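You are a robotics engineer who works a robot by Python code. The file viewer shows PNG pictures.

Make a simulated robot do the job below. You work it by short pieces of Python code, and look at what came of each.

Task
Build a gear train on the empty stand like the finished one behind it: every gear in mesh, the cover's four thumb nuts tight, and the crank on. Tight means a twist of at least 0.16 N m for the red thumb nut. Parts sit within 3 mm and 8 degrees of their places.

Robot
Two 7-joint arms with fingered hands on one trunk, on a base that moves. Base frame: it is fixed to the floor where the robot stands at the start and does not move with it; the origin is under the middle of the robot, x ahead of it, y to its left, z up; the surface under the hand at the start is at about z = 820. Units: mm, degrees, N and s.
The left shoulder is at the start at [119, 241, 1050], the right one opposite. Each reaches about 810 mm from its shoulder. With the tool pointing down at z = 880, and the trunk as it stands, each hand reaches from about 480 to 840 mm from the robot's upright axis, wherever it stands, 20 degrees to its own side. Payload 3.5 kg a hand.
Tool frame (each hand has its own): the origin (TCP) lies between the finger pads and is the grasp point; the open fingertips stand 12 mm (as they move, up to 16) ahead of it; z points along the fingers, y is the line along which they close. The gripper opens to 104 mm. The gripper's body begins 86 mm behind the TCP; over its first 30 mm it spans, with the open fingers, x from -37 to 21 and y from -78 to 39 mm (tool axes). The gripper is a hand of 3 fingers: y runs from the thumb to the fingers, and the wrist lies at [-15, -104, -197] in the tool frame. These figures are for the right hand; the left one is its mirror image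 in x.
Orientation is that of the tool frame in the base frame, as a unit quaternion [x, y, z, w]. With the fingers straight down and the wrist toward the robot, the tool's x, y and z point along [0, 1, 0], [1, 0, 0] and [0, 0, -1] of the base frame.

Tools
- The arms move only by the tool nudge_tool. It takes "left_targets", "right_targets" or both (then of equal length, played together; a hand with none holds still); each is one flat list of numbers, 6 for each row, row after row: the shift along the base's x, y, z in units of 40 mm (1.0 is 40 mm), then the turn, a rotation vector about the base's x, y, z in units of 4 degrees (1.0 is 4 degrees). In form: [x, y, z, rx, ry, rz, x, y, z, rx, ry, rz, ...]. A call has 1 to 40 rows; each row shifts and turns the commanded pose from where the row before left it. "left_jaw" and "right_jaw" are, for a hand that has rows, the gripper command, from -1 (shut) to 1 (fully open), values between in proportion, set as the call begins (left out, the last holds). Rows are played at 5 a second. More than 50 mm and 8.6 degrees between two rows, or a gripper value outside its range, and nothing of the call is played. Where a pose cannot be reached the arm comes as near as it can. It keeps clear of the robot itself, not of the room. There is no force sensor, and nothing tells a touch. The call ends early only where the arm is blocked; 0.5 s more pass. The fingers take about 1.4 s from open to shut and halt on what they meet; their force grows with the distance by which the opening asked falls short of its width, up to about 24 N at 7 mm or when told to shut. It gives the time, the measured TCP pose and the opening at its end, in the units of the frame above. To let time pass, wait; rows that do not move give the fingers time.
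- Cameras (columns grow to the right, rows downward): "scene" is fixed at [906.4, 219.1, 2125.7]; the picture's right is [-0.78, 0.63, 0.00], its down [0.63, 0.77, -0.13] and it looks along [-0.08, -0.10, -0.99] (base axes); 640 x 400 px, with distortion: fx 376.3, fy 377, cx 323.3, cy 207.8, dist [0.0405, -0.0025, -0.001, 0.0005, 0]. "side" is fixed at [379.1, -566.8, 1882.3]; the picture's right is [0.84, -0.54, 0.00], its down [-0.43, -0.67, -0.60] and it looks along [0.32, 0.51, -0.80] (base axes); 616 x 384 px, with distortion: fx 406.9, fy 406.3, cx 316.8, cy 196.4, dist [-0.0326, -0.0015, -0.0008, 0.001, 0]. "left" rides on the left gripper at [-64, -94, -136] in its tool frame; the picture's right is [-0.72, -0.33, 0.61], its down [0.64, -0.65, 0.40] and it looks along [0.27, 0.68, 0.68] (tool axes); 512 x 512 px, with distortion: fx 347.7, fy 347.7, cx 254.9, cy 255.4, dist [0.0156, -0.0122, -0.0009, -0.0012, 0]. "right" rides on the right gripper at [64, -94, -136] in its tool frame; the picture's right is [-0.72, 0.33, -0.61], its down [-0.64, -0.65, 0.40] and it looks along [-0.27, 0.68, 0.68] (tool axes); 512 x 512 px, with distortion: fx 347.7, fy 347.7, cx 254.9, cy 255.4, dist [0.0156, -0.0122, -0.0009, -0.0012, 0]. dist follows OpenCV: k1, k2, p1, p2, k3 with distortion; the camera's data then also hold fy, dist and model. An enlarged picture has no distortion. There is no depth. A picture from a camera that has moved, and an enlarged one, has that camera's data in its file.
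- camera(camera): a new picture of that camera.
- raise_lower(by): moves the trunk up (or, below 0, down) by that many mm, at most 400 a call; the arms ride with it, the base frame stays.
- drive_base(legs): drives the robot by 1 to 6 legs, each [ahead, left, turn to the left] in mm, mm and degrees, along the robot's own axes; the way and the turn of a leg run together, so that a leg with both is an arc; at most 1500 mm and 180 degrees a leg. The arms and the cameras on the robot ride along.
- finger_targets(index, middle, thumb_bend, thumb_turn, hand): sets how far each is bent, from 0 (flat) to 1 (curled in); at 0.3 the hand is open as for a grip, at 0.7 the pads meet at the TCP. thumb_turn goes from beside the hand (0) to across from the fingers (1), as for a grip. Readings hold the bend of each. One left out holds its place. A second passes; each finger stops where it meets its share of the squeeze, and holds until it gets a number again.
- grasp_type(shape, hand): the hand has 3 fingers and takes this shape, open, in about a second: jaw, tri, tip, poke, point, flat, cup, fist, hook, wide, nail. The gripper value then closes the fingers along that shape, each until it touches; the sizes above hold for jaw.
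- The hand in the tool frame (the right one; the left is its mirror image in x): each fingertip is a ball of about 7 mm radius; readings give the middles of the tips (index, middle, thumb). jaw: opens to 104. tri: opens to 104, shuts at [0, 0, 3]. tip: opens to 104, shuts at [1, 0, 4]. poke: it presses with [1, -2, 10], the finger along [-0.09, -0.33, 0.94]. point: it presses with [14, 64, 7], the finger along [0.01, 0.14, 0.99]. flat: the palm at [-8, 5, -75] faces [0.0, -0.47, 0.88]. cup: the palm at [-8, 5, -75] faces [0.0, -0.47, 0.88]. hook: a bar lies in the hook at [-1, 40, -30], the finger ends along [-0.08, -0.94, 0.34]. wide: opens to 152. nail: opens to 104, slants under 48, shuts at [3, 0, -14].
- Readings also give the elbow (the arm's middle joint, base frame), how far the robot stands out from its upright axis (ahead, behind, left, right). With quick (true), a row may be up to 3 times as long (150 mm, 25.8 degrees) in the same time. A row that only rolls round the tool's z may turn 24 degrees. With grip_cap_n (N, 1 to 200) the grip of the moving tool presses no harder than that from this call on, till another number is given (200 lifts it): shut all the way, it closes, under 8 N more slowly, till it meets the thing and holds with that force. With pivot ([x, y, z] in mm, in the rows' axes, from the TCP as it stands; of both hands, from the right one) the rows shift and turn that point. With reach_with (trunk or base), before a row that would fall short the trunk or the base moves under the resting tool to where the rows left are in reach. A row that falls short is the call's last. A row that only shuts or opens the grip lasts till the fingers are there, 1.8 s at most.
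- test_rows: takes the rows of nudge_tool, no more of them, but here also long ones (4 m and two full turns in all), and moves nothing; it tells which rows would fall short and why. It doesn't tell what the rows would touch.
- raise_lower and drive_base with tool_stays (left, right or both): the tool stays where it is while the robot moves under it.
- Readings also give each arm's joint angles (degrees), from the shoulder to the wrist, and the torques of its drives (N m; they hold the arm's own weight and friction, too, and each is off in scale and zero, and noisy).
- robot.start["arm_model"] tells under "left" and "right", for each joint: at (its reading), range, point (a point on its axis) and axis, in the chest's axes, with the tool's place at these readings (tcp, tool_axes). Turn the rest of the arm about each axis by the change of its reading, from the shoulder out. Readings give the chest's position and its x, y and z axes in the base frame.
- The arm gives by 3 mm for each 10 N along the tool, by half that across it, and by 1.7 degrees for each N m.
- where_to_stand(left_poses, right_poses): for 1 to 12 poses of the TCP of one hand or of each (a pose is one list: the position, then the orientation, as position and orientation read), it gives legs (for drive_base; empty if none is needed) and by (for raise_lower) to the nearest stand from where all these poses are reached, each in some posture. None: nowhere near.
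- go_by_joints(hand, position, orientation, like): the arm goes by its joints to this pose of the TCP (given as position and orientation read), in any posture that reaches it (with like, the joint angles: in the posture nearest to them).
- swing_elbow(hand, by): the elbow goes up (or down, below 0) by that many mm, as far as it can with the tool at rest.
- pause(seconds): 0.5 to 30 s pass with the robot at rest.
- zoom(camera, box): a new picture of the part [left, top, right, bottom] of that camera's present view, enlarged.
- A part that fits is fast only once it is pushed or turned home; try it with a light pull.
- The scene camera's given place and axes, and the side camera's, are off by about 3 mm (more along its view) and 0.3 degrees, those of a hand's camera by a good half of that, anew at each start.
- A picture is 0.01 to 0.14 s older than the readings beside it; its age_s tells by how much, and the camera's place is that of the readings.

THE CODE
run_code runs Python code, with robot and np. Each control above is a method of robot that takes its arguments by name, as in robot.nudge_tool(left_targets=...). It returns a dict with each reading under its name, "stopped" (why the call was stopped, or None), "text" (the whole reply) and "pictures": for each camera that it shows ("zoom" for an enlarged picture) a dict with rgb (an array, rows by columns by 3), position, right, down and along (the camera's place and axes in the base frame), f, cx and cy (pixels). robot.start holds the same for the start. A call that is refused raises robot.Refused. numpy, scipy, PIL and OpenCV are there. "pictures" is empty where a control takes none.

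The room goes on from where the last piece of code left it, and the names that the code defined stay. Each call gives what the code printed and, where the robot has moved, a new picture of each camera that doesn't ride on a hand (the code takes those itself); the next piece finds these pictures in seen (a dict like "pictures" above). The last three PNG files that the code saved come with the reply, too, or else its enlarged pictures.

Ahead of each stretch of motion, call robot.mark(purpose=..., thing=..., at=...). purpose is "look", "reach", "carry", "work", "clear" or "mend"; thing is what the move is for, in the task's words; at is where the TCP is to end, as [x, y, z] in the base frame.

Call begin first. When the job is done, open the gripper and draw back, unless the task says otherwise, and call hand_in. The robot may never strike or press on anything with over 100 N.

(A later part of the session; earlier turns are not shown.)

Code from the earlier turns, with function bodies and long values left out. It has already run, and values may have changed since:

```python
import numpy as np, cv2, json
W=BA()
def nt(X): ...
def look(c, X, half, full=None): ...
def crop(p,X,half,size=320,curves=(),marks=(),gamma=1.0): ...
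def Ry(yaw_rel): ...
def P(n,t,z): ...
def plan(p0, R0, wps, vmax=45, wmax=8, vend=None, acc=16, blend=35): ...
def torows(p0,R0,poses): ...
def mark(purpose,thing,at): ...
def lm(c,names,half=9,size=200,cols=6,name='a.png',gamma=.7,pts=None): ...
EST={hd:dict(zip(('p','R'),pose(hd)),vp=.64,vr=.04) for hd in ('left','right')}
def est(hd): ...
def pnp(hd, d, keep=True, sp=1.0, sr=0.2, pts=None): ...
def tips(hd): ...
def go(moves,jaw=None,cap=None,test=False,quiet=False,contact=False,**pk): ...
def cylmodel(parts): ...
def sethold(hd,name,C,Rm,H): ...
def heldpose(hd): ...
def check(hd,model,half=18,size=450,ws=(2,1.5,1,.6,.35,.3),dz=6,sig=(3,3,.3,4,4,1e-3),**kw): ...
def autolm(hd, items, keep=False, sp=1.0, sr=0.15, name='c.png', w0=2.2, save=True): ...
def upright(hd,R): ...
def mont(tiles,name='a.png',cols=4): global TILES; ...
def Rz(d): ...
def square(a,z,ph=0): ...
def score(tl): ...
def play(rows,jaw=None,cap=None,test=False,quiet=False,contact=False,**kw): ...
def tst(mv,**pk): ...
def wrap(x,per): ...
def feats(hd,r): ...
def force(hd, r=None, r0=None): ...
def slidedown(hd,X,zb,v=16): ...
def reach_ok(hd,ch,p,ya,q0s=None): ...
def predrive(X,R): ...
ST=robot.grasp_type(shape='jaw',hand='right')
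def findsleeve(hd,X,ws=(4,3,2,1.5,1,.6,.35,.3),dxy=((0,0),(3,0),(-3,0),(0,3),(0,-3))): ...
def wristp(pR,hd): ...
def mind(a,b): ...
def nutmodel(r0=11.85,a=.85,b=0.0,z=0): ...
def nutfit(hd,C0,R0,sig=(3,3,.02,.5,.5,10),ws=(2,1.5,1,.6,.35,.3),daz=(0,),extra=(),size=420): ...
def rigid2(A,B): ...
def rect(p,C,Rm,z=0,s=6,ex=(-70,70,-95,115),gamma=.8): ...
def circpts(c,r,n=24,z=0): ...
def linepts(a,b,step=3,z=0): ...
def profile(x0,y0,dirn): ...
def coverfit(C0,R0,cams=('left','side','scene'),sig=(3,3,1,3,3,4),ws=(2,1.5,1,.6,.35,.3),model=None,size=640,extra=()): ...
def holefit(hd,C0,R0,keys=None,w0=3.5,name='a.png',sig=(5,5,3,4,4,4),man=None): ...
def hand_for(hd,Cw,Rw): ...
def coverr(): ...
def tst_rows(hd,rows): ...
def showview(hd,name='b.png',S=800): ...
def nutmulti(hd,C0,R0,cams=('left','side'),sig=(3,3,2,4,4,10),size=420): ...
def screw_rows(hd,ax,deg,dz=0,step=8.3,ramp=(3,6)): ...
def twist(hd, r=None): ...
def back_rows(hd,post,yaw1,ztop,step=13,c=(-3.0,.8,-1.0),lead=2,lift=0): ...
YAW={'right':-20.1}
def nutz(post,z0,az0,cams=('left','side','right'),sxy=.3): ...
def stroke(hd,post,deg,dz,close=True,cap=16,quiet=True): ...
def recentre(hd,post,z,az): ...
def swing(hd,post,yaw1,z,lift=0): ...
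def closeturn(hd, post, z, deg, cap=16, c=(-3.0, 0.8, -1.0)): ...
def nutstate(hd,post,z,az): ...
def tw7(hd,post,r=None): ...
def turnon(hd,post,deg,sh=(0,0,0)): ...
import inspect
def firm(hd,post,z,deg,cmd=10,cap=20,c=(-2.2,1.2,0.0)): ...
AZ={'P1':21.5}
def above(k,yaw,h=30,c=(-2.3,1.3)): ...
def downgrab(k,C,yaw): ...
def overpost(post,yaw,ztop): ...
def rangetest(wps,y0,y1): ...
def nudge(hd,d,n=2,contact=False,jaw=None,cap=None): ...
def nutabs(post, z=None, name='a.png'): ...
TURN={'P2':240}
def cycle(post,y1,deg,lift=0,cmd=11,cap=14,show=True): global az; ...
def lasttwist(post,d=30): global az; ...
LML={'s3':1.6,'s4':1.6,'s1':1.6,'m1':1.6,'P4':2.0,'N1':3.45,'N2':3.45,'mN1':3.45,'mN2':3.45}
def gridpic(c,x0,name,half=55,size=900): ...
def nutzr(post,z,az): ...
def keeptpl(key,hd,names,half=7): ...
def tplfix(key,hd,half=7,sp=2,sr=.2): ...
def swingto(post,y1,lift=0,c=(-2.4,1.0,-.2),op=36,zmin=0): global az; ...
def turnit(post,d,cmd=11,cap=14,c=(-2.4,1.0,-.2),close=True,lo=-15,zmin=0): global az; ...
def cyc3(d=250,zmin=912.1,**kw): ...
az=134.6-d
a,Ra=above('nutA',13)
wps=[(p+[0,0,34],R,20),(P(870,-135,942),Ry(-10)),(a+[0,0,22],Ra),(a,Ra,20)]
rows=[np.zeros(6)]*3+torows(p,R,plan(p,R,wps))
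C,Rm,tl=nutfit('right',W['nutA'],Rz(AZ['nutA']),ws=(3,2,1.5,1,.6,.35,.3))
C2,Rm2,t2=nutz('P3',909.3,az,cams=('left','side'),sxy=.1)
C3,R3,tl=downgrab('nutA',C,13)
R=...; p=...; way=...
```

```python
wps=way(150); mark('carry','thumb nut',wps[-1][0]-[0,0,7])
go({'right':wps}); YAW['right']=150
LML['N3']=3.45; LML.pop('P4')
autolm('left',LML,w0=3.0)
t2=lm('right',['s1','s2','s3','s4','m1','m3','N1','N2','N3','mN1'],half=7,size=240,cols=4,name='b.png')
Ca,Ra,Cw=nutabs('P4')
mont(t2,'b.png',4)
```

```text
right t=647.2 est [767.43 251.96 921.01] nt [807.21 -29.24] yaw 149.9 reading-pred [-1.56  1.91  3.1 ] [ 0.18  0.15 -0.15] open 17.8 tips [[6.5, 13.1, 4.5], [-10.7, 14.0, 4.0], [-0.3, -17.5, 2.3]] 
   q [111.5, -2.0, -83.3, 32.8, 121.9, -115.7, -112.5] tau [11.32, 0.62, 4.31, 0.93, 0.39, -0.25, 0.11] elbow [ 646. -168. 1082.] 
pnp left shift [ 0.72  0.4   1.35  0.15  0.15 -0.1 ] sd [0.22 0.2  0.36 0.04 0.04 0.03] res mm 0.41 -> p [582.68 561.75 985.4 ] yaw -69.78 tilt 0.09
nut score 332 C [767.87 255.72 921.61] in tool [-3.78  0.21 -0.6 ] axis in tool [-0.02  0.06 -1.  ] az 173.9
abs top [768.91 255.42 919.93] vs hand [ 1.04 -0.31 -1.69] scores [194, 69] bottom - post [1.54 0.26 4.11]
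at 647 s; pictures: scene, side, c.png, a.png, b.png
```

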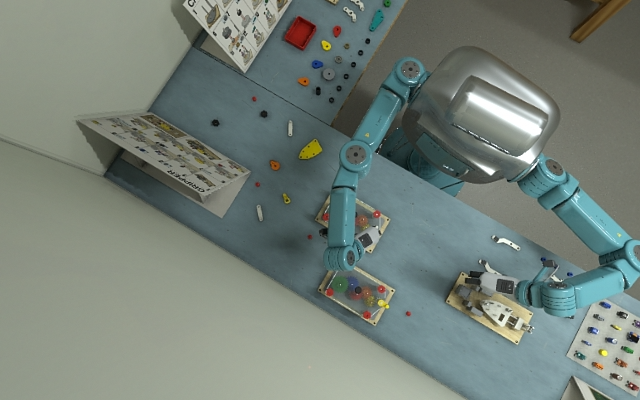

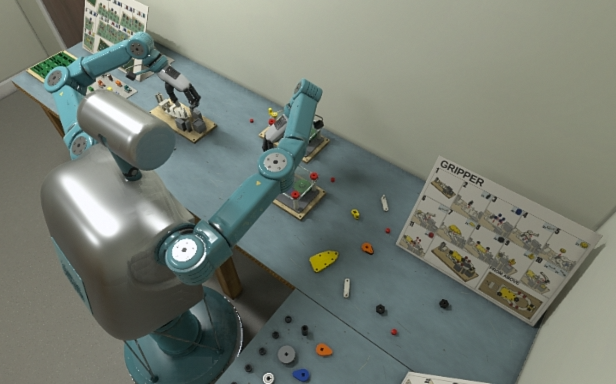

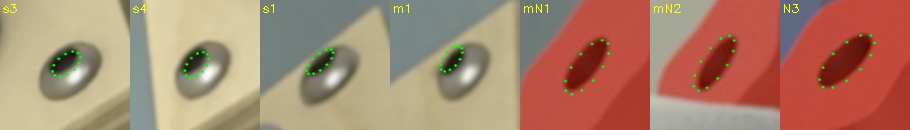

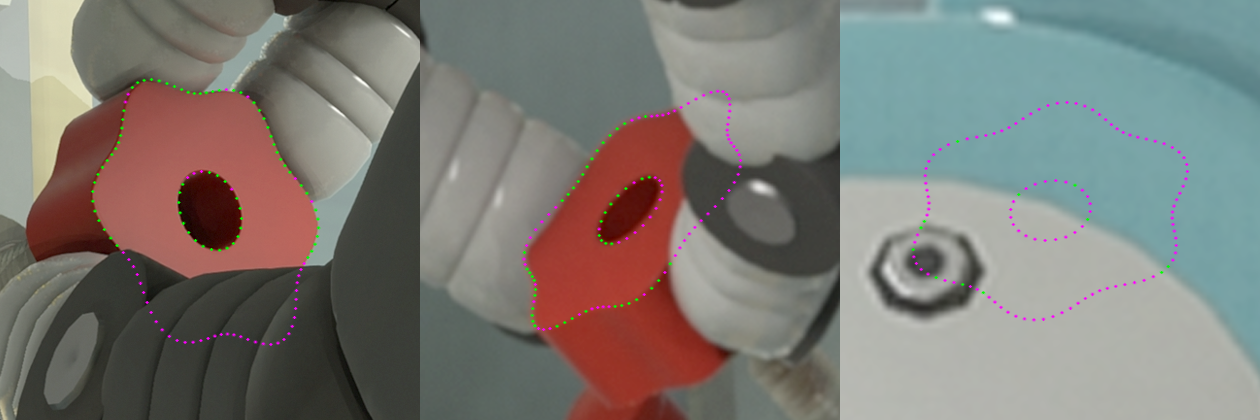

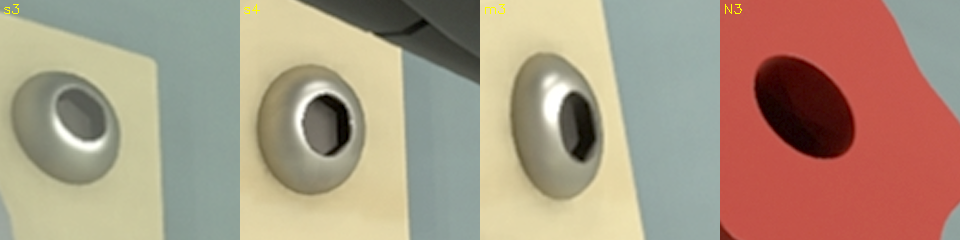

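```python
pnp('right',{'s3':(81,113),'s4':(326,125),'m3':(577,126),'N3':(805,106)},keep=False,sp=3,sr=.3)
keeptpl('P4start','right',['s3','s4','m3','N3'])
Ch,Rh=heldpose('right')[:2]
C,Rm,tl=nutmulti('right',Ch,Rh,cams=('left',))
print('bottom - post',C-Rm[:,2]*13.2-W['P4'],'tilt',np.degrees(np.arccos(Rm[2,2])))
mont(tl,'a.png',3)
```

```text
pnp right shift [-1.05  2.12 -0.34  0.08  0.13 -0.13] sd [0.28 0.12 0.21 0.06 0.11 0.05] res mm 0.07 -> p [766.38 254.08 920.66] yaw 149.82 tilt 0.24
nut score 339 C [766.84 257.83 921.27] in tool [-3.77  0.2  -0.6 ] axis in tool [-0.03  0.06 -1.  ] az 173.6
fit C [766.83 257.81 921.31] shift [-0.   -0.02  0.04] rot [ 0.71 -0.25 -0.05] axis [-0.05  0.02  1.  ] sd [0.12 0.09 0.08 0.62 0.89 1.09] inliers [(75, 120, 0.087), (39, 120, 0.074)]
  in tool [-3.75  0.2  -0.64] bottom [767.52 257.55 908.13] az 173.5
bottom - post [-0.5   2.8   5.49] tilt 3.1727925581699963
at 647 s; pictures: a.png
```

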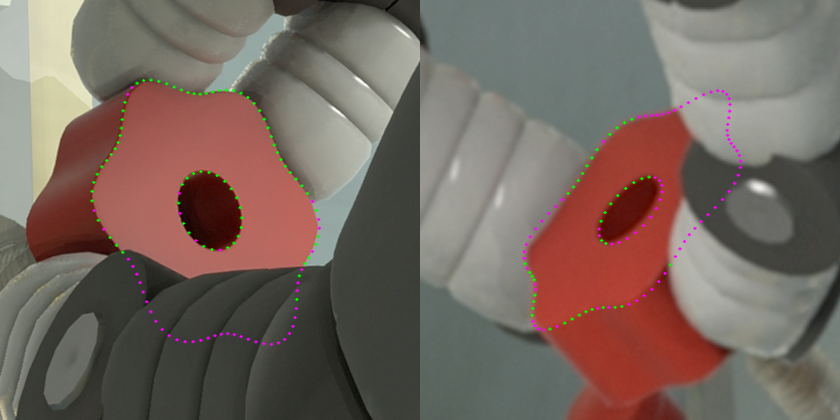

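```python
sethold('right','nut',C,Rm,13.2)
B=C-Rm[:,2]*13.2
nudge('right',W['P4']+[0,0,1.4]-B)
tplfix('P4start','right')
Ch,Rh=heldpose('right')[:2]
C,Rm,tl=nutmulti('right',Ch,Rh,cams=('left',))
print('bottom - post',C-Rm[:,2]*13.2-W['P4'],'tilt',np.degrees(np.arccos(Rm[2,2])))
mont(tl,'a.png',3)
```

```text
in tool: top [-3.75  0.2  -0.64] bottom [-3.59 -0.56 12.54]
pnp right shift [ 0.05 -0.75 -0.03  0.04 -0.   -0.1 ] sd [0.25 0.11 0.2  0.06 0.1  0.05] res mm 0.03 -> p [766.92 250.49 916.51] yaw 149.71 tilt 0.26
nut score 318 C [767.39 254.21 917.16] in tool [-3.74  0.19 -0.64] axis in tool [-0.03  0.05 -1.  ] az 173.5
fit C [767.37 254.21 917.14] shift [-0.02  0.01 -0.02] rot [ 0.83 -0.23 -0.05] axis [-0.05  0.02  1.  ] sd [0.11 0.09 0.07 0.63 0.9  1.06] inliers [(72, 120, 0.08), (44, 120, 0.074)]
  in tool [-3.74  0.21 -0.62] bottom [768.   253.96 903.96] az 173.4
bottom - post [-0.02 -0.79  1.32] tilt 2.9762859267888153
at 648 s; pictures: scene, side, a.png
```

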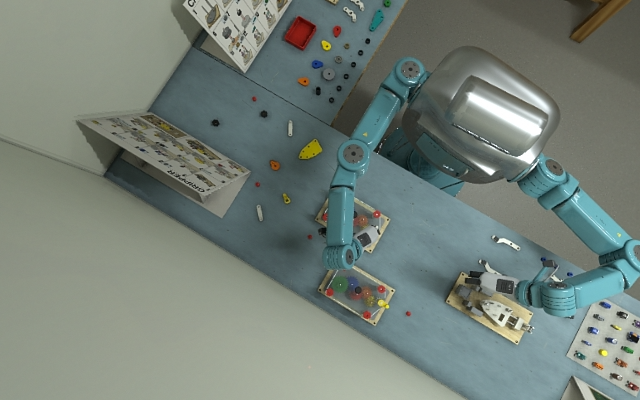

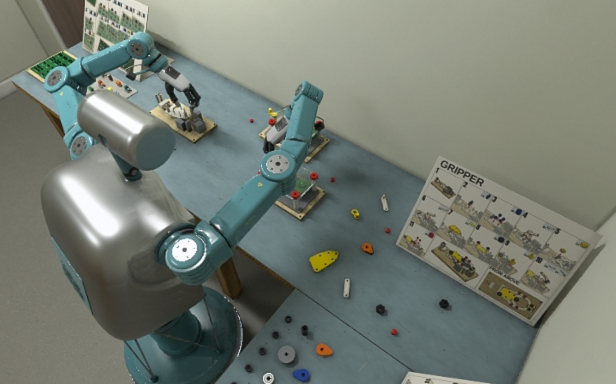

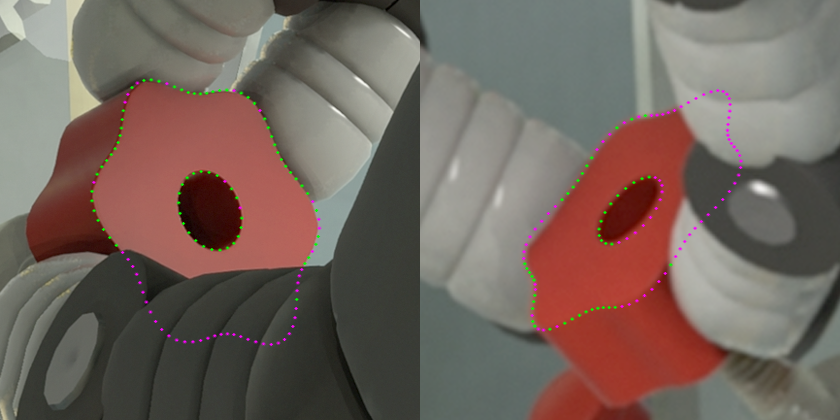

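```python
r0=ST; dz=912.5-C[2]
play({'right':[np.r_[np.array([.1,.6,-.8])/40,0,0,0],np.r_[np.array([.1,.05,(dz+.8)/2])/40,0,0,0],np.r_[np.array([0,0,(dz+.8)/2])/40,0,0,0]]},quiet=True,contact=True)
print('force',force('right',ST,r0)); pc=est('right')[0]
tplfix('P4start','right')
Ch,Rh=heldpose('right')[:2]
C,Rm,tl=nutmulti('right',Ch,Rh,cams=('left',))
print('bottom - post',C-Rm[:,2]*13.2-W['P4'],'tilt',np.degrees(np.arccos(Rm[2,2])))
mont(tl,'a.png',3)
```

```text
force [-0.08  0.71 -2.65]
pnp right shift [ 0.06 -0.03  0.82  0.03  0.01 -0.03] sd [0.44 0.13 0.28 0.08 0.12 0.09] res mm 0.01 -> p [767.18 251.11 912.69] yaw 149.68 tilt 0.29
nut score 330 C [767.66 254.88 913.34] in tool [-3.8   0.19 -0.64] axis in tool [-0.01  0.02 -1.  ] az 173.5
fit C [767.85 254.76 913.59] shift [ 0.19 -0.12  0.25] rot [ 0.62 -0.08 -0.25] axis [-0.01  0.    1.  ] sd [0.13 0.1  0.08 0.62 0.95 1.02] inliers [(70, 120, 0.082), (40, 120, 0.079)]
  in tool [-3.72 -0.01 -0.89] bottom [768.05 254.74 900.39] az 173.2
bottom - post [ 0.02 -0.01 -2.25] tilt 0.865691354397588
at 649 s; pictures: scene, side, a.png
```

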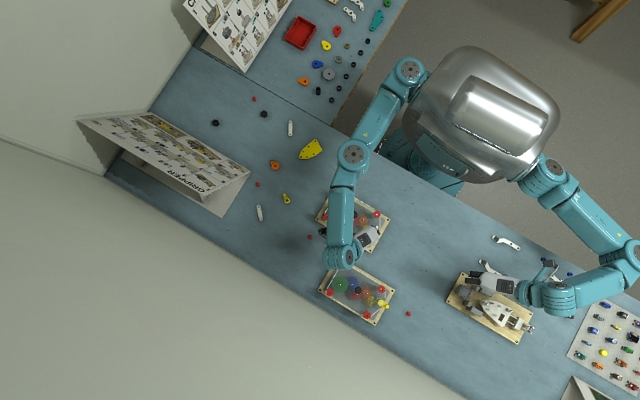

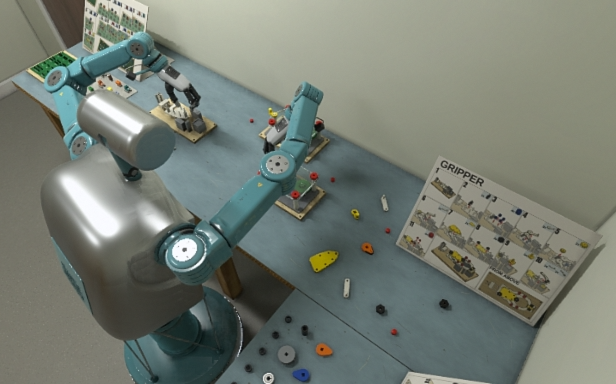

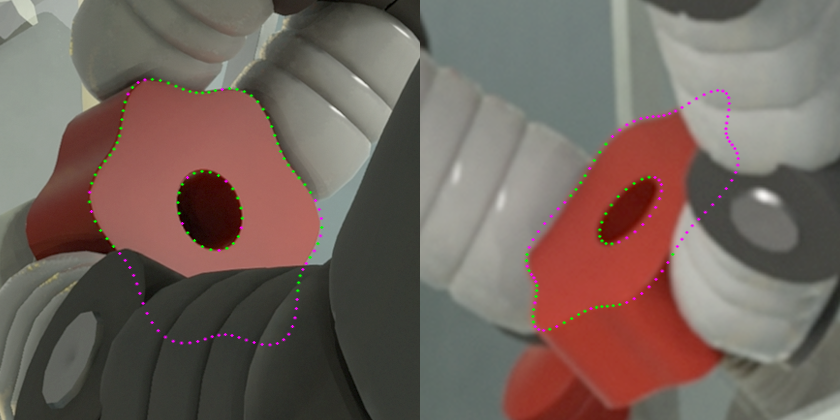

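```python
p,R=est('right'); mark('work','thumb nut',p)
print(tst_rows('right',screw_rows('right',W['P4'],-260,-.8)))
stroke('right','P4',260,-.8,close=False)
az0_=173.3-260; 
az,tl=nutstate('right','P4',912.9,az0_); lag=wrap(az-az0_,60); TURN['P4']=260-lag; print(TURN)
t2=lm('right',['s1','s2','s3','s4','m1','m3','N1','N2','N3','mN1'],half=7,size=240,cols=4,name='b.png')
mont(tl,'a.png',3); mont(t2,'b.png',4)
```

```text
ok
yaw -110 open 16.5 ext [-0.34 -0.23 -0.36  0.04  0.26 -0.77 -0.1 ] F,Mz [-2.43 -2.64  0.29  0.05]
nut score 282 C [766.55 254.82 912.9 ] in tool [-5.2  -0.26 -1.  ] axis in tool [-0.    0.01 -1.  ] az -81.9
   nut az -81.9, relative to hand 7.9
{'P2': np.float64(1519.6968532599622), 'P3': np.float64(1523.7838750980404), 'P4': np.float64(255.1985106759361)}
at 656 s; pictures: scene, side, a.png, b.png
```

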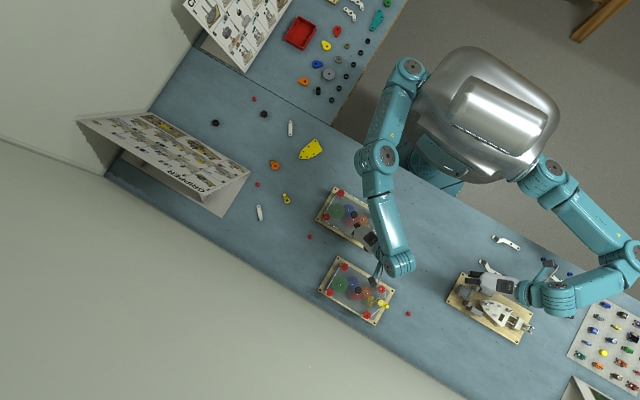

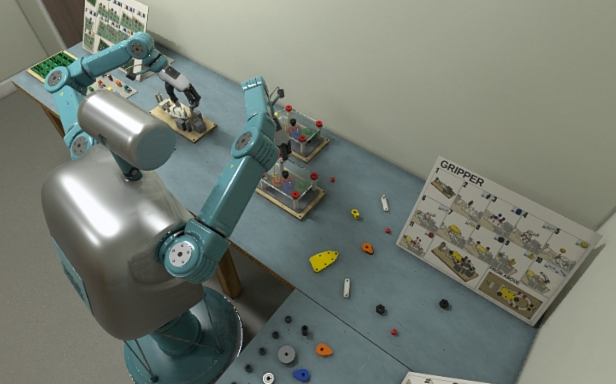

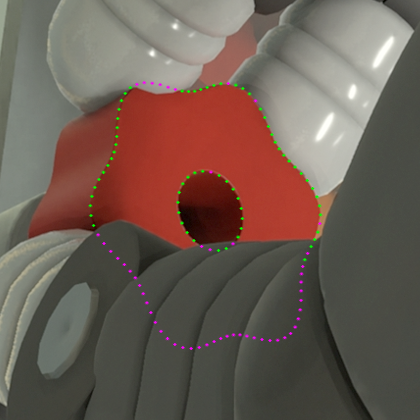

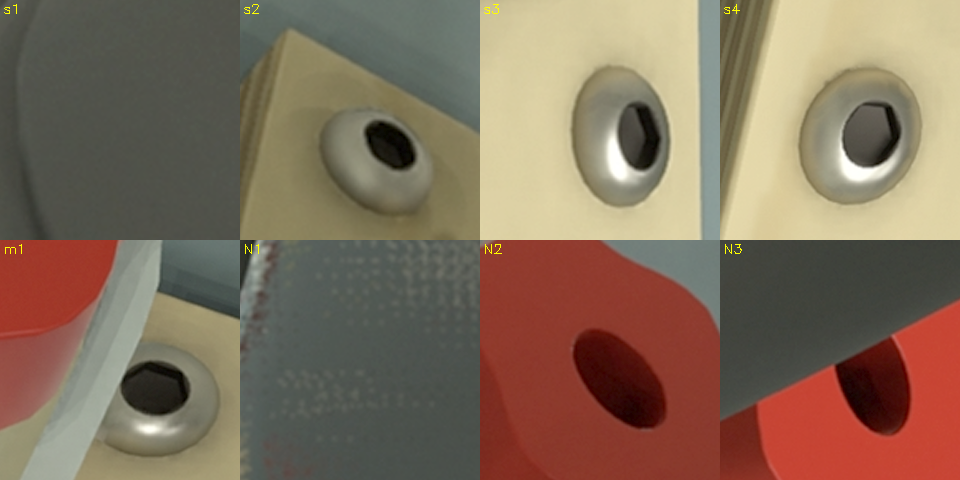

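```python
p0=est('right')[0]
pnp('right',{'s2':(390,145),'s3':(639,135),'s4':(872,133),'m1':(155,388),'N2':(619,379)},keep=False,sp=3,sr=.3)
keeptpl('P4end','right',['s2','s3','s4','m1','N2'])
C,tl=nutzr('P4',912.9,az); mont(tl,'a.png',1); EST['right']['p'][:2]=.5*(p0[:2]+est('right')[0][:2])
```

```text
pnp right shift [ 1.52 -0.02  0.09  0.21 -0.51  0.01] sd [0.12 0.12 0.15 0.09 0.07 0.04] res mm 0.1 -> p [773.27 254.53 911.98] yaw -110.32 tilt 0.33
P4 top z 912.88 xy off [-0.04  0.03] in tool [-5.28 -0.25 -0.93] reading - est z 2.0
at 656 s; pictures: a.png
```

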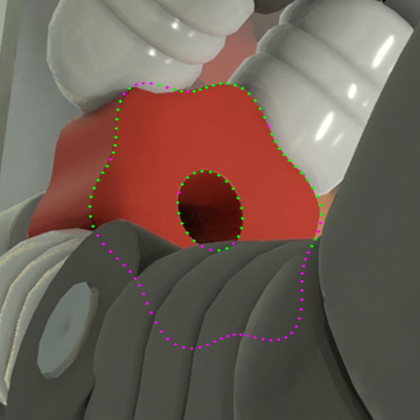

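```python
def cyc4(d=260,y1=150,**kw):
    global az
    tl=swingto('P4',y1,op=33,c=(-2.0,1.2,-.1))
    if y1==150: tplfix('P4start','right'); az,_=recentre('right','P4',913.6-TURN['P4']/360,az)
    tl+=turnit('P4',d,c=(-2.0,1.2,-.1),**kw)
    if abs(YAW['right']+110)<1:
        p0=est('right')[0]; tplfix('P4end','right'); C,t2=nutzr('P4',913.6-TURN['P4']/360,az); EST['right']['p'][:2]=.5*(p0[:2]+est('right')[0][:2])
    return tl
tl=cyc4()
if ST['right_grip_width']>14.5 and abs(ST['right_fingertips'][2][0])<3: tl+=cyc4()
mont(tl,'a.png',4)
```

```text
z est 912.9 reading 913.1
nut score 483 C [766.91 255.24 912.99] in tool [-2.29  2.38 -0.1 ] axis in tool [-0.01  0.01 -1.  ] az -82.1
anchor right [ 1.11 -0.49 -0.  ]
pnp right shift [-1.12  0.79 -1.41  0.61  0.22  0.13] sd [0.48 0.14 0.3  0.09 0.13 0.1 ] res mm 0.07 -> p [768.86 252.88 911.48] yaw 150.13 tilt 0.65
nut score 505 C [767.68 254.79 912.89] in tool [-1.7   1.48 -1.38] axis in tool [-0.01  0.02 -1.  ] az -82.1
anchor right [ 0.34 -0.04  0.  ]
yaw -110 open 16.4 F,Mz [-2.63 -1.93  3.15  0.04] [[8.0, 15.5, 3.4], [-10.3, 14.1, 3.4], [-0.5, -16.1, 2.9]] z 915.3 912.1
nut score 279 C [769.11 255.52 912.27] in tool [-0.91  0.43 -0.12] axis in tool [-0.02  0.03 -1.  ] az 15.2
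   nut az 15.2, relative to hand -15.0
turned 262.6 of 260, total 518
pnp right shift [-0.53  0.04  0.91  0.17 -0.08 -0.12] sd [0.12 0.11 0.14 0.08 0.07 0.03] res mm 0.04 -> p [769.48 256.01 913.05] yaw -109.99 tilt 0.51
P4 top z 912.02 xy off [ 0.03 -0.01] in tool [-1.43  1.26  1.05] reading - est z 2.2
z est 912.2 reading 914.4
nut score 440 C [769.13 254.43 912.26] in tool [-1.87  0.05 -0.1 ] axis in tool [-0.02  0.02 -1.  ] az 14.2
anchor right [-1.11  0.32  0.  ]
pnp right shift [ 0.34 -0.48  0.66  0.03 -0.   -0.04] sd [0.44 0.13 0.28 0.08 0.12 0.09] res mm 0.01 -> p [768.09 252.41 912.82] yaw 149.96 tilt 0.03
nut score 428 C [767.88 254.68 912.16] in tool [-2.2   0.6   0.66] axis in tool [-0.02  0.01 -1.  ] az 14.5
anchor right [0.14 0.07 0.  ]
yaw -110 open 15.6 F,Mz [-0.89 -1.1   2.09  0.02] [[6.7, 14.3, 3.4], [-10.8, 14.5, 4.2], [0.2, -16.1, 2.5]] z 913.6 911.4
nut score 264 C [768.63 255.53 911.54] in tool [-1.39  0.42 -0.1 ] axis in tool [-0.    0.01 -1.  ] az 119.8
   nut az 119.8, relative to hand 29.5
turned 254.7 of 260, total 773
pnp right shift [-0.11 -0.03  0.87 -0.16 -0.34  0.08] sd [0.12 0.11 0.14 0.08 0.07 0.03] res mm 0.05 -> p [769.91 255.93 912.31] yaw -109.96 tilt 0.35
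P4 top z 911.38 xy off [0.01 0.  ] in tool [-1.89  1.17  0.93] reading - est z 1.3
at 685 s; pictures: scene, side, a.png
```

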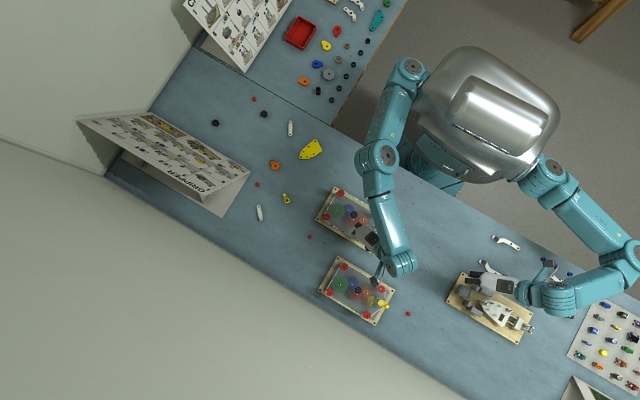

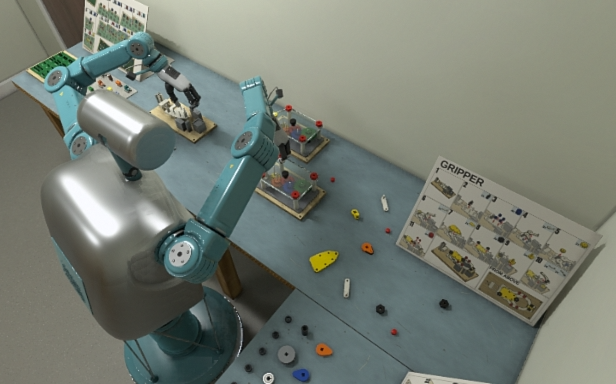

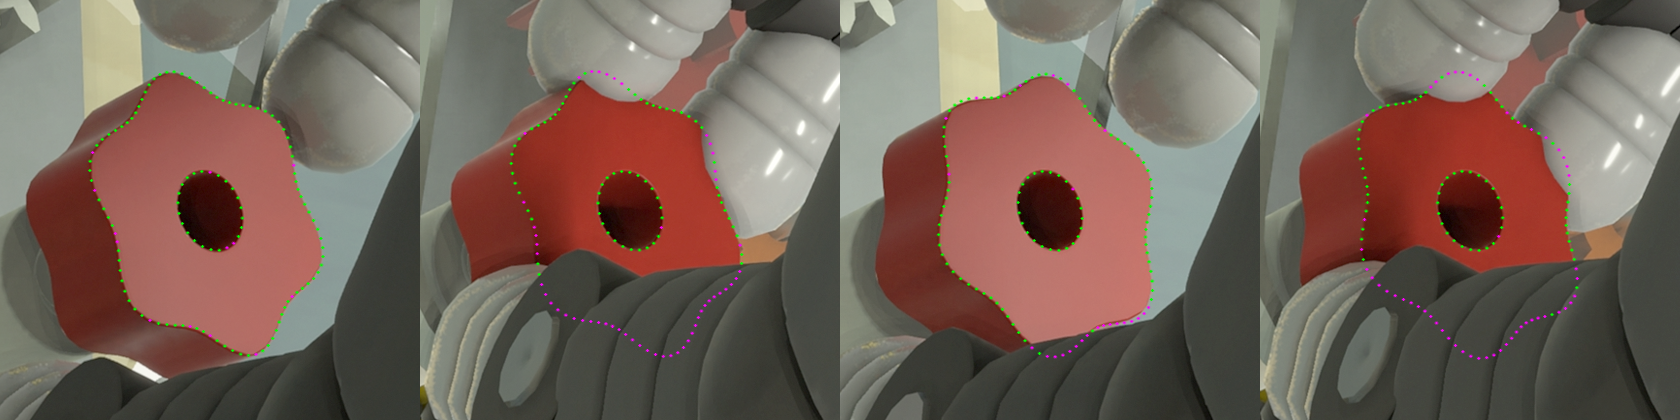

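```python
tl=cyc4()
if ST['right_grip_width']>14.5 and abs(ST['right_fingertips'][2][0])<3: tl+=cyc4()
mont(tl,'a.png',4)
```

```text
z est 911.5 reading 914.3
nut score 466 C [768.64 254.41 911.55] in tool [-1.77  0.53 -0.1 ] axis in tool [-0.03  0.02 -1.  ] az 118.9
anchor right [-0.62  0.34  0.  ]
pnp right shift [ 0.95 -0.76  1.25  0.33 -0.24 -0.03] sd [0.48 0.14 0.29 0.08 0.13 0.1 ] res mm 0.09 -> p [769.2  252.15 912.7 ] yaw 149.97 tilt 0.41
nut score 485 C [768.16 254.78 911.45] in tool [-2.41  1.48  1.26] axis in tool [-0.01  0.01 -1.  ] az 118.8
anchor right [-0.14 -0.03  0.  ]
yaw -110 open 17.3 F,Mz [-3.2   0.35  4.87 -0.06] [[5.3, 14.8, 3.9], [-10.5, 14.6, 3.6], [-0.6, -16.3, 3.4]] z 913.3 910.7
nut score 289 C [768.67 255.06 910.83] in tool [-1.35  0.89 -0.1 ] axis in tool [-0.01  0.02 -1.  ] az -136.2
   nut az -136.2, relative to hand 13.6
turned 255.0 of 260, total 1028
pnp right shift [-0.17  0.41  0.86  0.11 -0.06 -0.09] sd [0.12 0.11 0.14 0.08 0.07 0.03] res mm 0.03 -> p [769.84 256.37 911.58] yaw -110.12 tilt 0.42
P4 top z 910.70 xy off [0.   0.01] in tool [-1.82  1.61  0.88] reading - est z 1.7
z est 910.7 reading 914.9
nut score 424 C [769.12 254.25 910.85] in tool [-1.7   0.03 -0.1 ] axis in tool [-0.01  0.04 -1.  ] az -136.2
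anchor right [-1.1  0.5  0. ]
pnp right shift [ 0.39 -1.08  1.34  0.06  0.06  0.21] sd [0.46 0.14 0.29 0.08 0.12 0.1 ] res mm 0.07 -> p [768.16 251.99 912.09] yaw 150.21 tilt 0.08
nut score 493 C [767.55 254.52 910.75] in tool [-2.39  1.01  1.35] axis in tool [-0.01  0.02 -1.  ] az -135.5
anchor right [0.47 0.23 0.  ]
yaw -110 open 17.7 F,Mz [-1.56  0.06  0.31  0.08] [[6.5, 15.6, 4.3], [-11.1, 14.6, 4.4], [1.1, -16.2, 1.5]] z 912.4 910.0
nut score 313 C [768.64 255.14 910.12] in tool [-1.37  0.82 -0.1 ] axis in tool [-0.    0.02 -1.  ] az -30.5
   nut az -30.5, relative to hand -0.8
turned 255.0 of 260, total 1283
pnp right shift [-0.3   0.23  0.73 -0.07 -0.09 -0.26] sd [0.12 0.11 0.14 0.08 0.07 0.03] res mm 0.04 -> p [769.71 256.19 910.75] yaw -110.06 tilt 0.15
P4 top z 910.00 xy off [-0.05  0.01] in tool [-1.74  1.43  0.76] reading - est z 1.6
at 713 s; pictures: scene, side, a.png
```

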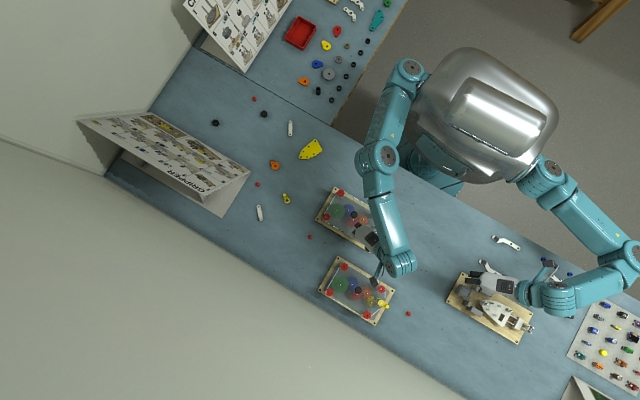

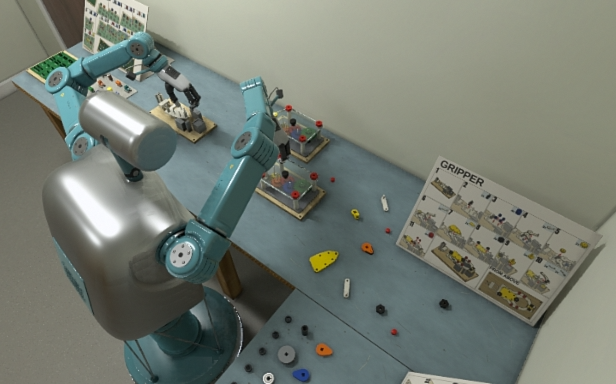

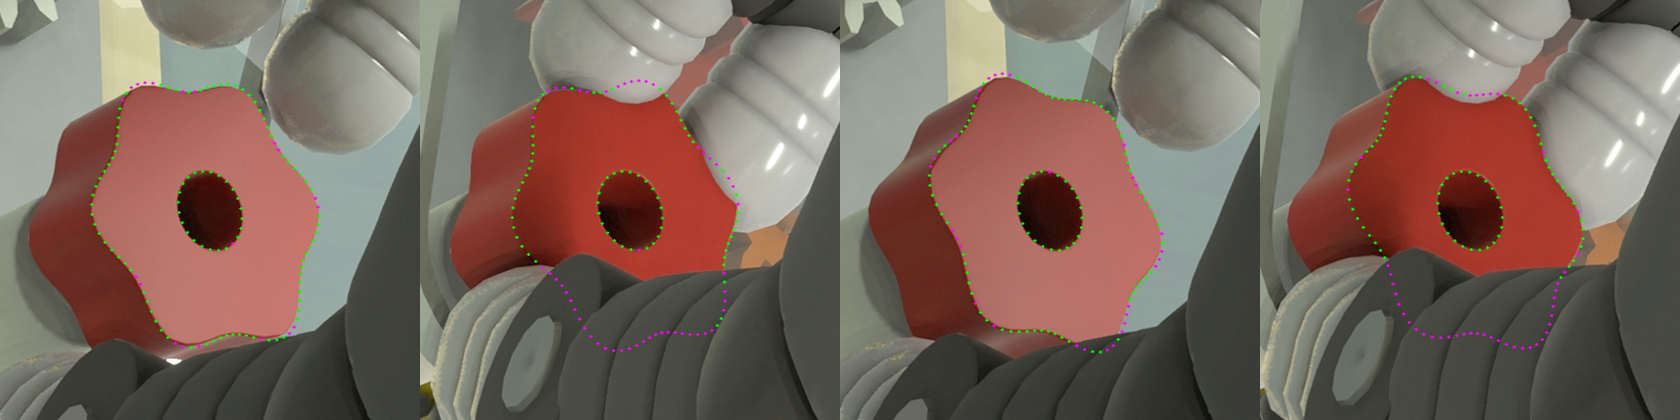

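```python
tl=cyc4(170,cmd=9,cap=14)
if abs(ST['right_fingertips'][2][0])<2.5: tl+=turnit('P4',54,close=False,cap=20)
mont(tl,'a.png',4)
```

```text
z est 910.0 reading 912.7
nut score 441 C [769.11 254.27 910.14] in tool [-1.71  0.04 -0.1 ] axis in tool [-0.01  0.03 -1.  ] az -30.5
anchor right [-1.09  0.48  0.  ]
pnp right shift [ 0.92 -0.78  1.32 -0.08 -0.04 -0.2 ] sd [0.45 0.14 0.28 0.08 0.12 0.1 ] res mm 0.03 -> p [768.7  252.27 911.36] yaw 149.80 tilt 0.09
nut score 464 C [768.13 254.79 910.04] in tool [-2.38  0.99  1.32] axis in tool [ 0.    0.01 -1.  ] az -30.7
anchor right [-0.11 -0.04  0.  ]
yaw -20 open 16.5 F,Mz [-0.3  -1.79  0.58  0.  ] [[5.2, 12.1, 4.7], [-10.6, 13.7, 3.6], [1.1, -13.5, 1.8]] z 911.5 909.6
nut score 237 C [768.59 254.8  909.67] in tool [-1.95  1.77 -0.1 ] axis in tool [-0.    0.04 -1.  ] az 170.3
   nut az 170.3, relative to hand -10.0
turned 159.1 of 170, total 1442
yaw -74 open 14.3 F,Mz [-2.65 -4.61 -2.22 -0.12] [[5.7, 12.7, 3.5], [-12.6, 14.2, 3.2], [-0.7, -13.7, 2.4]] z 911.7 909.4
nut score 227 C [767.55 254.03 909.55] in tool [-2.81  1.51 -0.13] axis in tool [-0.    0.01 -1.  ] az 119.3
   nut az 119.3, relative to hand -6.9
turned 50.9 of 54, total 1493
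at 728 s; pictures: scene, side, a.png
```

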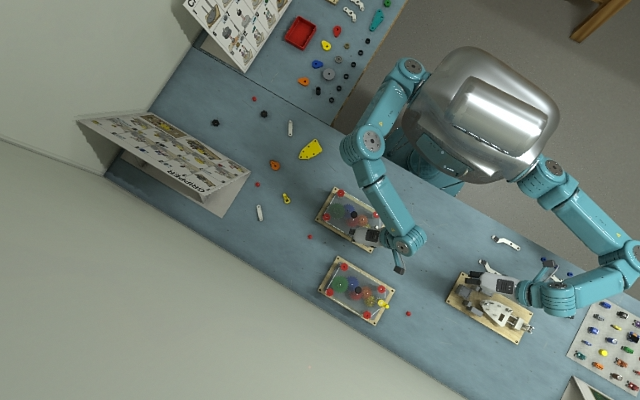

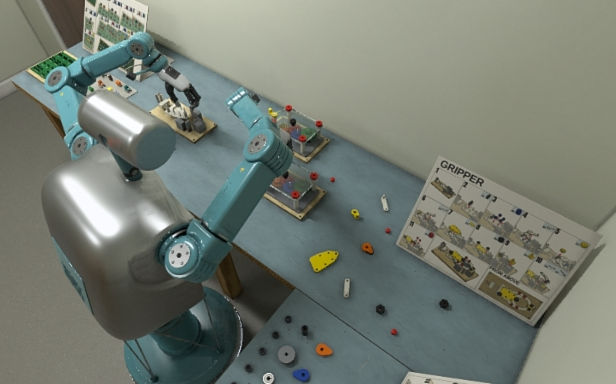

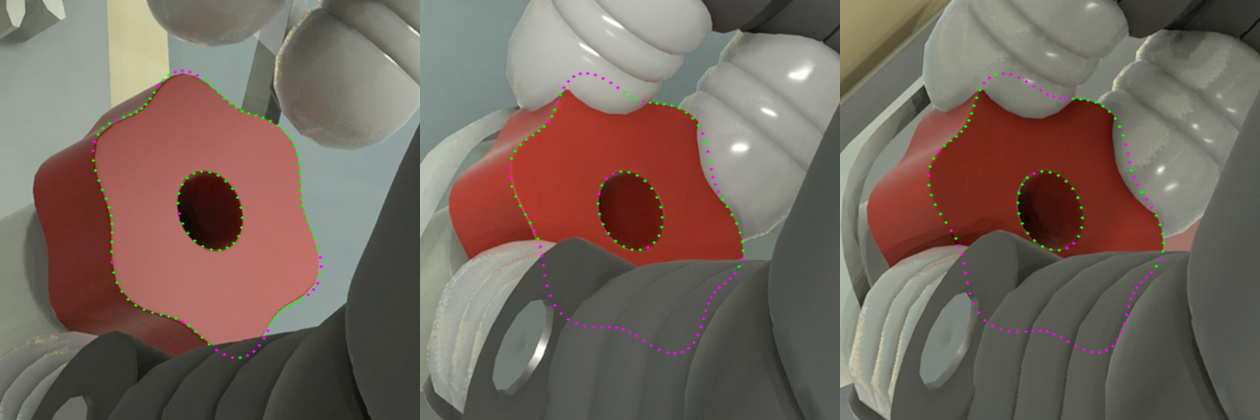

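```python
tl=turnit('P4',34,close=False,cap=20)
mont(tl,'a.png',4)
```

```text
yaw -108 open 14.5 F,Mz [-5.12 -3.08  0.75 -0.2 ] [[6.3, 11.1, 3.2], [-12.3, 15.1, 3.0], [-2.9, -13.5, 2.2]] z 911.2 909.3
nut score 259 C [766.3  253.91 909.46] in tool [-3.75  1.97 -0.14] axis in tool [ 0.    0.01 -1.  ] az 97.1
   nut az 97.1, relative to hand 4.9
turned 22.2 of 34, total 1515
at 730 s; pictures: scene, side, a.png
```

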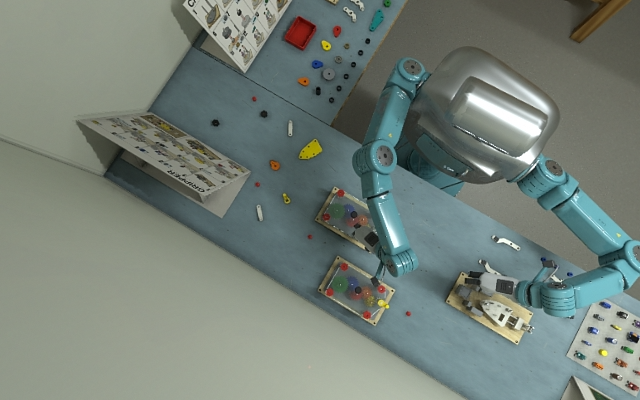

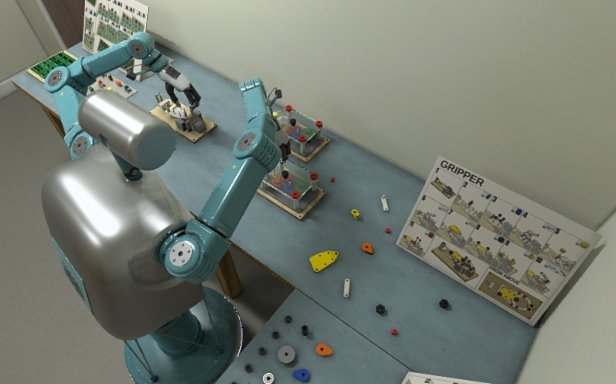

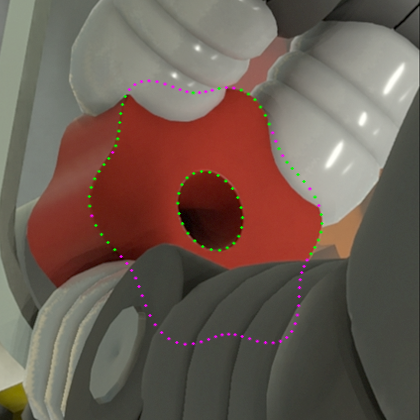

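```python
p0=est('right')[0]; tplfix('P4end','right'); C,t2=nutzr('P4',913.6-TURN['P4']/360,az); EST['right']['p'][:2]=p0[:2]
tl=swingto('P4',0,op=32,c=(-1.0,1.2,0.3))
tl+=turnit('P4',38,cmd=8,cap=23,c=(-1.0,1.2,0.3))
mont(tl,'a.png',4)
```

```text
pnp right shift [ 1.73  0.75 -0.23 -0.13 -0.31  0.37] sd [0.12 0.11 0.15 0.08 0.07 0.03] res mm 0.08 -> p [771.7  256.77 909.09] yaw -107.84 tilt 0.39
P4 top z 909.36 xy off [ 0.08 -0.01] in tool [-3.68  1.88 -0.29] reading - est z 2.1
z est 909.8 reading 911.5
nut score 464 C [768.6  255.84 909.49] in tool [-0.17  2.12  0.3 ] axis in tool [-0.01  0.01 -1.  ] az 97.5
anchor right [-0.58 -1.09  0.  ]
yaw -38 open 15.8 F,Mz [ 0.14 -6.94  1.98 -0.26] [[6.5, 14.5, 3.2], [-10.1, 17.1, 2.6], [-5.0, -15.2, 2.1]] z 910.7 909.7
nut score 262 C [768.68 251.92 909.39] in tool [-3.49  2.69  0.3 ] axis in tool [-0.01  0.   -1.  ] az 90.9
   nut az 90.9, relative to hand -11.4
turned 6.6 of 38, total 1521
at 736 s; pictures: scene, side, a.png
```

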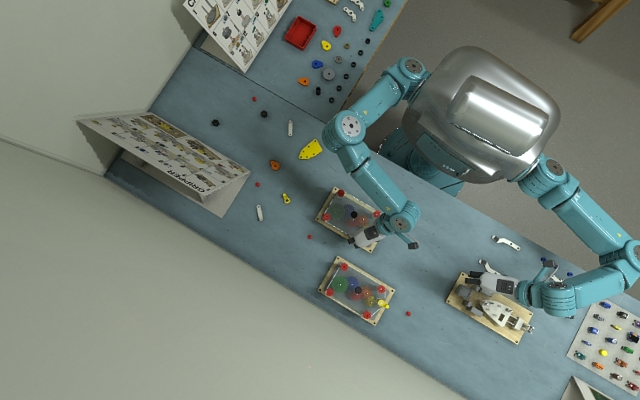

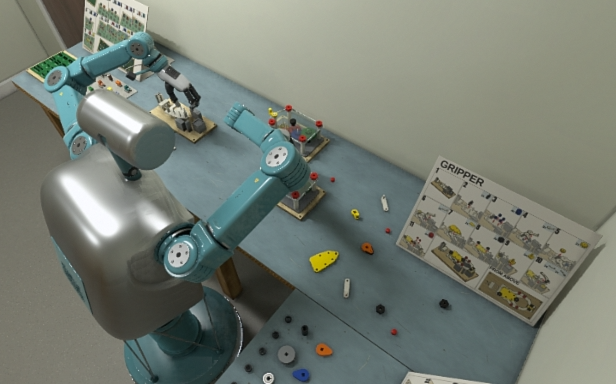

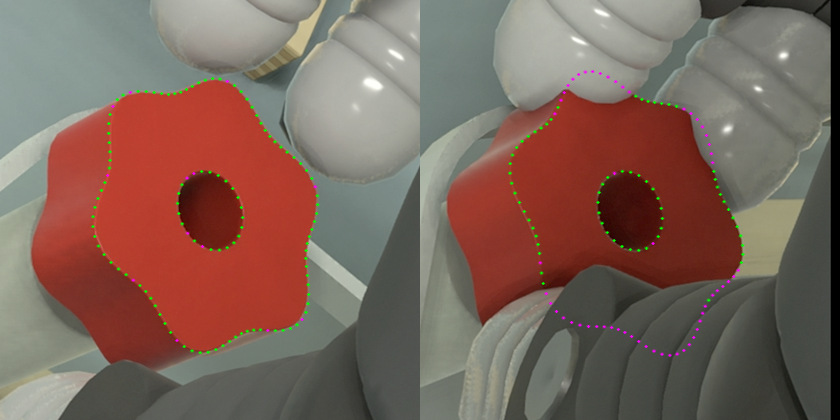

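```python
AZ['P4']=az; W['N4']=np.array([*W['P4'][:2],909.4])
autolm('left',LML,w0=3.0,save=False)
Xc=(W['crankH']+W['crankK'])/2-[0,0,4]; Xm=(W['mSq']+W['mK'])/2-[0,0,4]; Xs=np.array([*W['white'][:2],903])
tl=[crop(look(c,X,28),X,26,400,gamma=.7) for X,c in ((Xc,'side'),(Xc,'scene'),(Xm,'side'),(Xm,'scene'),(Xm,'left'),(Xs,'left'),(Xs,'right'),(Xs,'scene'))]
mont(tl,'a.png',4)
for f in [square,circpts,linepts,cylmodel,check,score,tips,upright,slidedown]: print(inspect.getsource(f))
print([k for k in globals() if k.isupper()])
```

```text
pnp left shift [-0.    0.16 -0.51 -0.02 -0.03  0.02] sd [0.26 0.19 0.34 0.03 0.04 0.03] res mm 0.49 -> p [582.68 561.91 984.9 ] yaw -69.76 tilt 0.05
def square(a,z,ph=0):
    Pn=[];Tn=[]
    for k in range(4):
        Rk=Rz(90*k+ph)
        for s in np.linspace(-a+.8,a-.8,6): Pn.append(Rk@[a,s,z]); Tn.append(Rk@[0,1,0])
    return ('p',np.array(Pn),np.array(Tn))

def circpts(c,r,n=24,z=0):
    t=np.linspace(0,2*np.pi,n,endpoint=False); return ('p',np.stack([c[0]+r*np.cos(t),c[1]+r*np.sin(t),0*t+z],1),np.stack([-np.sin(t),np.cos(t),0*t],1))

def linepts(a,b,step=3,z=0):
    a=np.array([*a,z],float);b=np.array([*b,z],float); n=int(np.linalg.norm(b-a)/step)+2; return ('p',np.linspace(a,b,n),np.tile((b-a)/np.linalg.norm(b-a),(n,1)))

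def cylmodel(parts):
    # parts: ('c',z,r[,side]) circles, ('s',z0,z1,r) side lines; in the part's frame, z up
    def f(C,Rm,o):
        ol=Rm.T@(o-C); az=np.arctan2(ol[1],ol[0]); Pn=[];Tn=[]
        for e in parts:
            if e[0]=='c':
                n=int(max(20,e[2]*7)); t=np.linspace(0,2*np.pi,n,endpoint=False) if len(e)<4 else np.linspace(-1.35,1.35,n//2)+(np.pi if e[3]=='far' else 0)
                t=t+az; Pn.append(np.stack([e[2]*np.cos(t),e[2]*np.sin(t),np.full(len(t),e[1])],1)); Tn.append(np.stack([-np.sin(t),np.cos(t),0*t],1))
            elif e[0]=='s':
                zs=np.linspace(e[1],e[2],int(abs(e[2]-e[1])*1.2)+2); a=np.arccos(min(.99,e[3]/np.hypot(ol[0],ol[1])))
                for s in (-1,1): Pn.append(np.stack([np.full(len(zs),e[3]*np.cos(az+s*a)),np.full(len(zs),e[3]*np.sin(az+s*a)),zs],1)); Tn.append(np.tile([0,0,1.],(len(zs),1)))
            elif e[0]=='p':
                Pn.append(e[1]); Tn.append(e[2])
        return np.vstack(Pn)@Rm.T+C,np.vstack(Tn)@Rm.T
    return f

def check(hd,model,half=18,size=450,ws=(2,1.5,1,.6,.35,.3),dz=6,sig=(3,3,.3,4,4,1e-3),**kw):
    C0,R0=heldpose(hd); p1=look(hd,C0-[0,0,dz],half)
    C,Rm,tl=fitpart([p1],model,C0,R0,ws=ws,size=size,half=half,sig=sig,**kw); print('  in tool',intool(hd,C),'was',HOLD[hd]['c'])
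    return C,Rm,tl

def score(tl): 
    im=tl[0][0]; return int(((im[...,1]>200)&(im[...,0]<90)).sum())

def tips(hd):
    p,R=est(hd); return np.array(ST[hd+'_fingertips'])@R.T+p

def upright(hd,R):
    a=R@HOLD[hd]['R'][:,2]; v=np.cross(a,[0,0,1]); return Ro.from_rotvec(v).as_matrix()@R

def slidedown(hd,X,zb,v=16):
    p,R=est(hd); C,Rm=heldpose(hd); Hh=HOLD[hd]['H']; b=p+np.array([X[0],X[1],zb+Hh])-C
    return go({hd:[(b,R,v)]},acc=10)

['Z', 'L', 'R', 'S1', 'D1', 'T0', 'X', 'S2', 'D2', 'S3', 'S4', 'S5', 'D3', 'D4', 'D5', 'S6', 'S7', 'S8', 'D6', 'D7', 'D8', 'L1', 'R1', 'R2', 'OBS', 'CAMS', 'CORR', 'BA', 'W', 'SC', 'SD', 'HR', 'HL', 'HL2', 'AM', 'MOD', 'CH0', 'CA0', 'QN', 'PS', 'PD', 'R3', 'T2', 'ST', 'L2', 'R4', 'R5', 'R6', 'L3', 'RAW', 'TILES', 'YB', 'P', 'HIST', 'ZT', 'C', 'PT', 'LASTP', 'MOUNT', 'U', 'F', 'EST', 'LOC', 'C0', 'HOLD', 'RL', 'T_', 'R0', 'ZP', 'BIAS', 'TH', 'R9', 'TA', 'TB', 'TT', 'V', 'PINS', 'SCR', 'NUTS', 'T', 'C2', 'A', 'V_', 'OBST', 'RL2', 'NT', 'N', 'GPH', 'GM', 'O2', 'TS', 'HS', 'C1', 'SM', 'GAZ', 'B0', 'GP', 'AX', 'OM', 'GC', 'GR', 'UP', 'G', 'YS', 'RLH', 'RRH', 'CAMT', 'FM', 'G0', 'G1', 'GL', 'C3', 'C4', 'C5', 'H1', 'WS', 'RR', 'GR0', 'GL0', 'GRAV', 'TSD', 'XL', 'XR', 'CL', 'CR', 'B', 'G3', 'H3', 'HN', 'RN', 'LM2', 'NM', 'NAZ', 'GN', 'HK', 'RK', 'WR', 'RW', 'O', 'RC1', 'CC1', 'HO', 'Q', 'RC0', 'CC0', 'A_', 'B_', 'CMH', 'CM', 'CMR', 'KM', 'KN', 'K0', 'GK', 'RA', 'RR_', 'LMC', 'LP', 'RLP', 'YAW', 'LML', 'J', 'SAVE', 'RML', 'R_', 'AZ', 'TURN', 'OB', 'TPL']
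at 736 s; pictures: a.png
```

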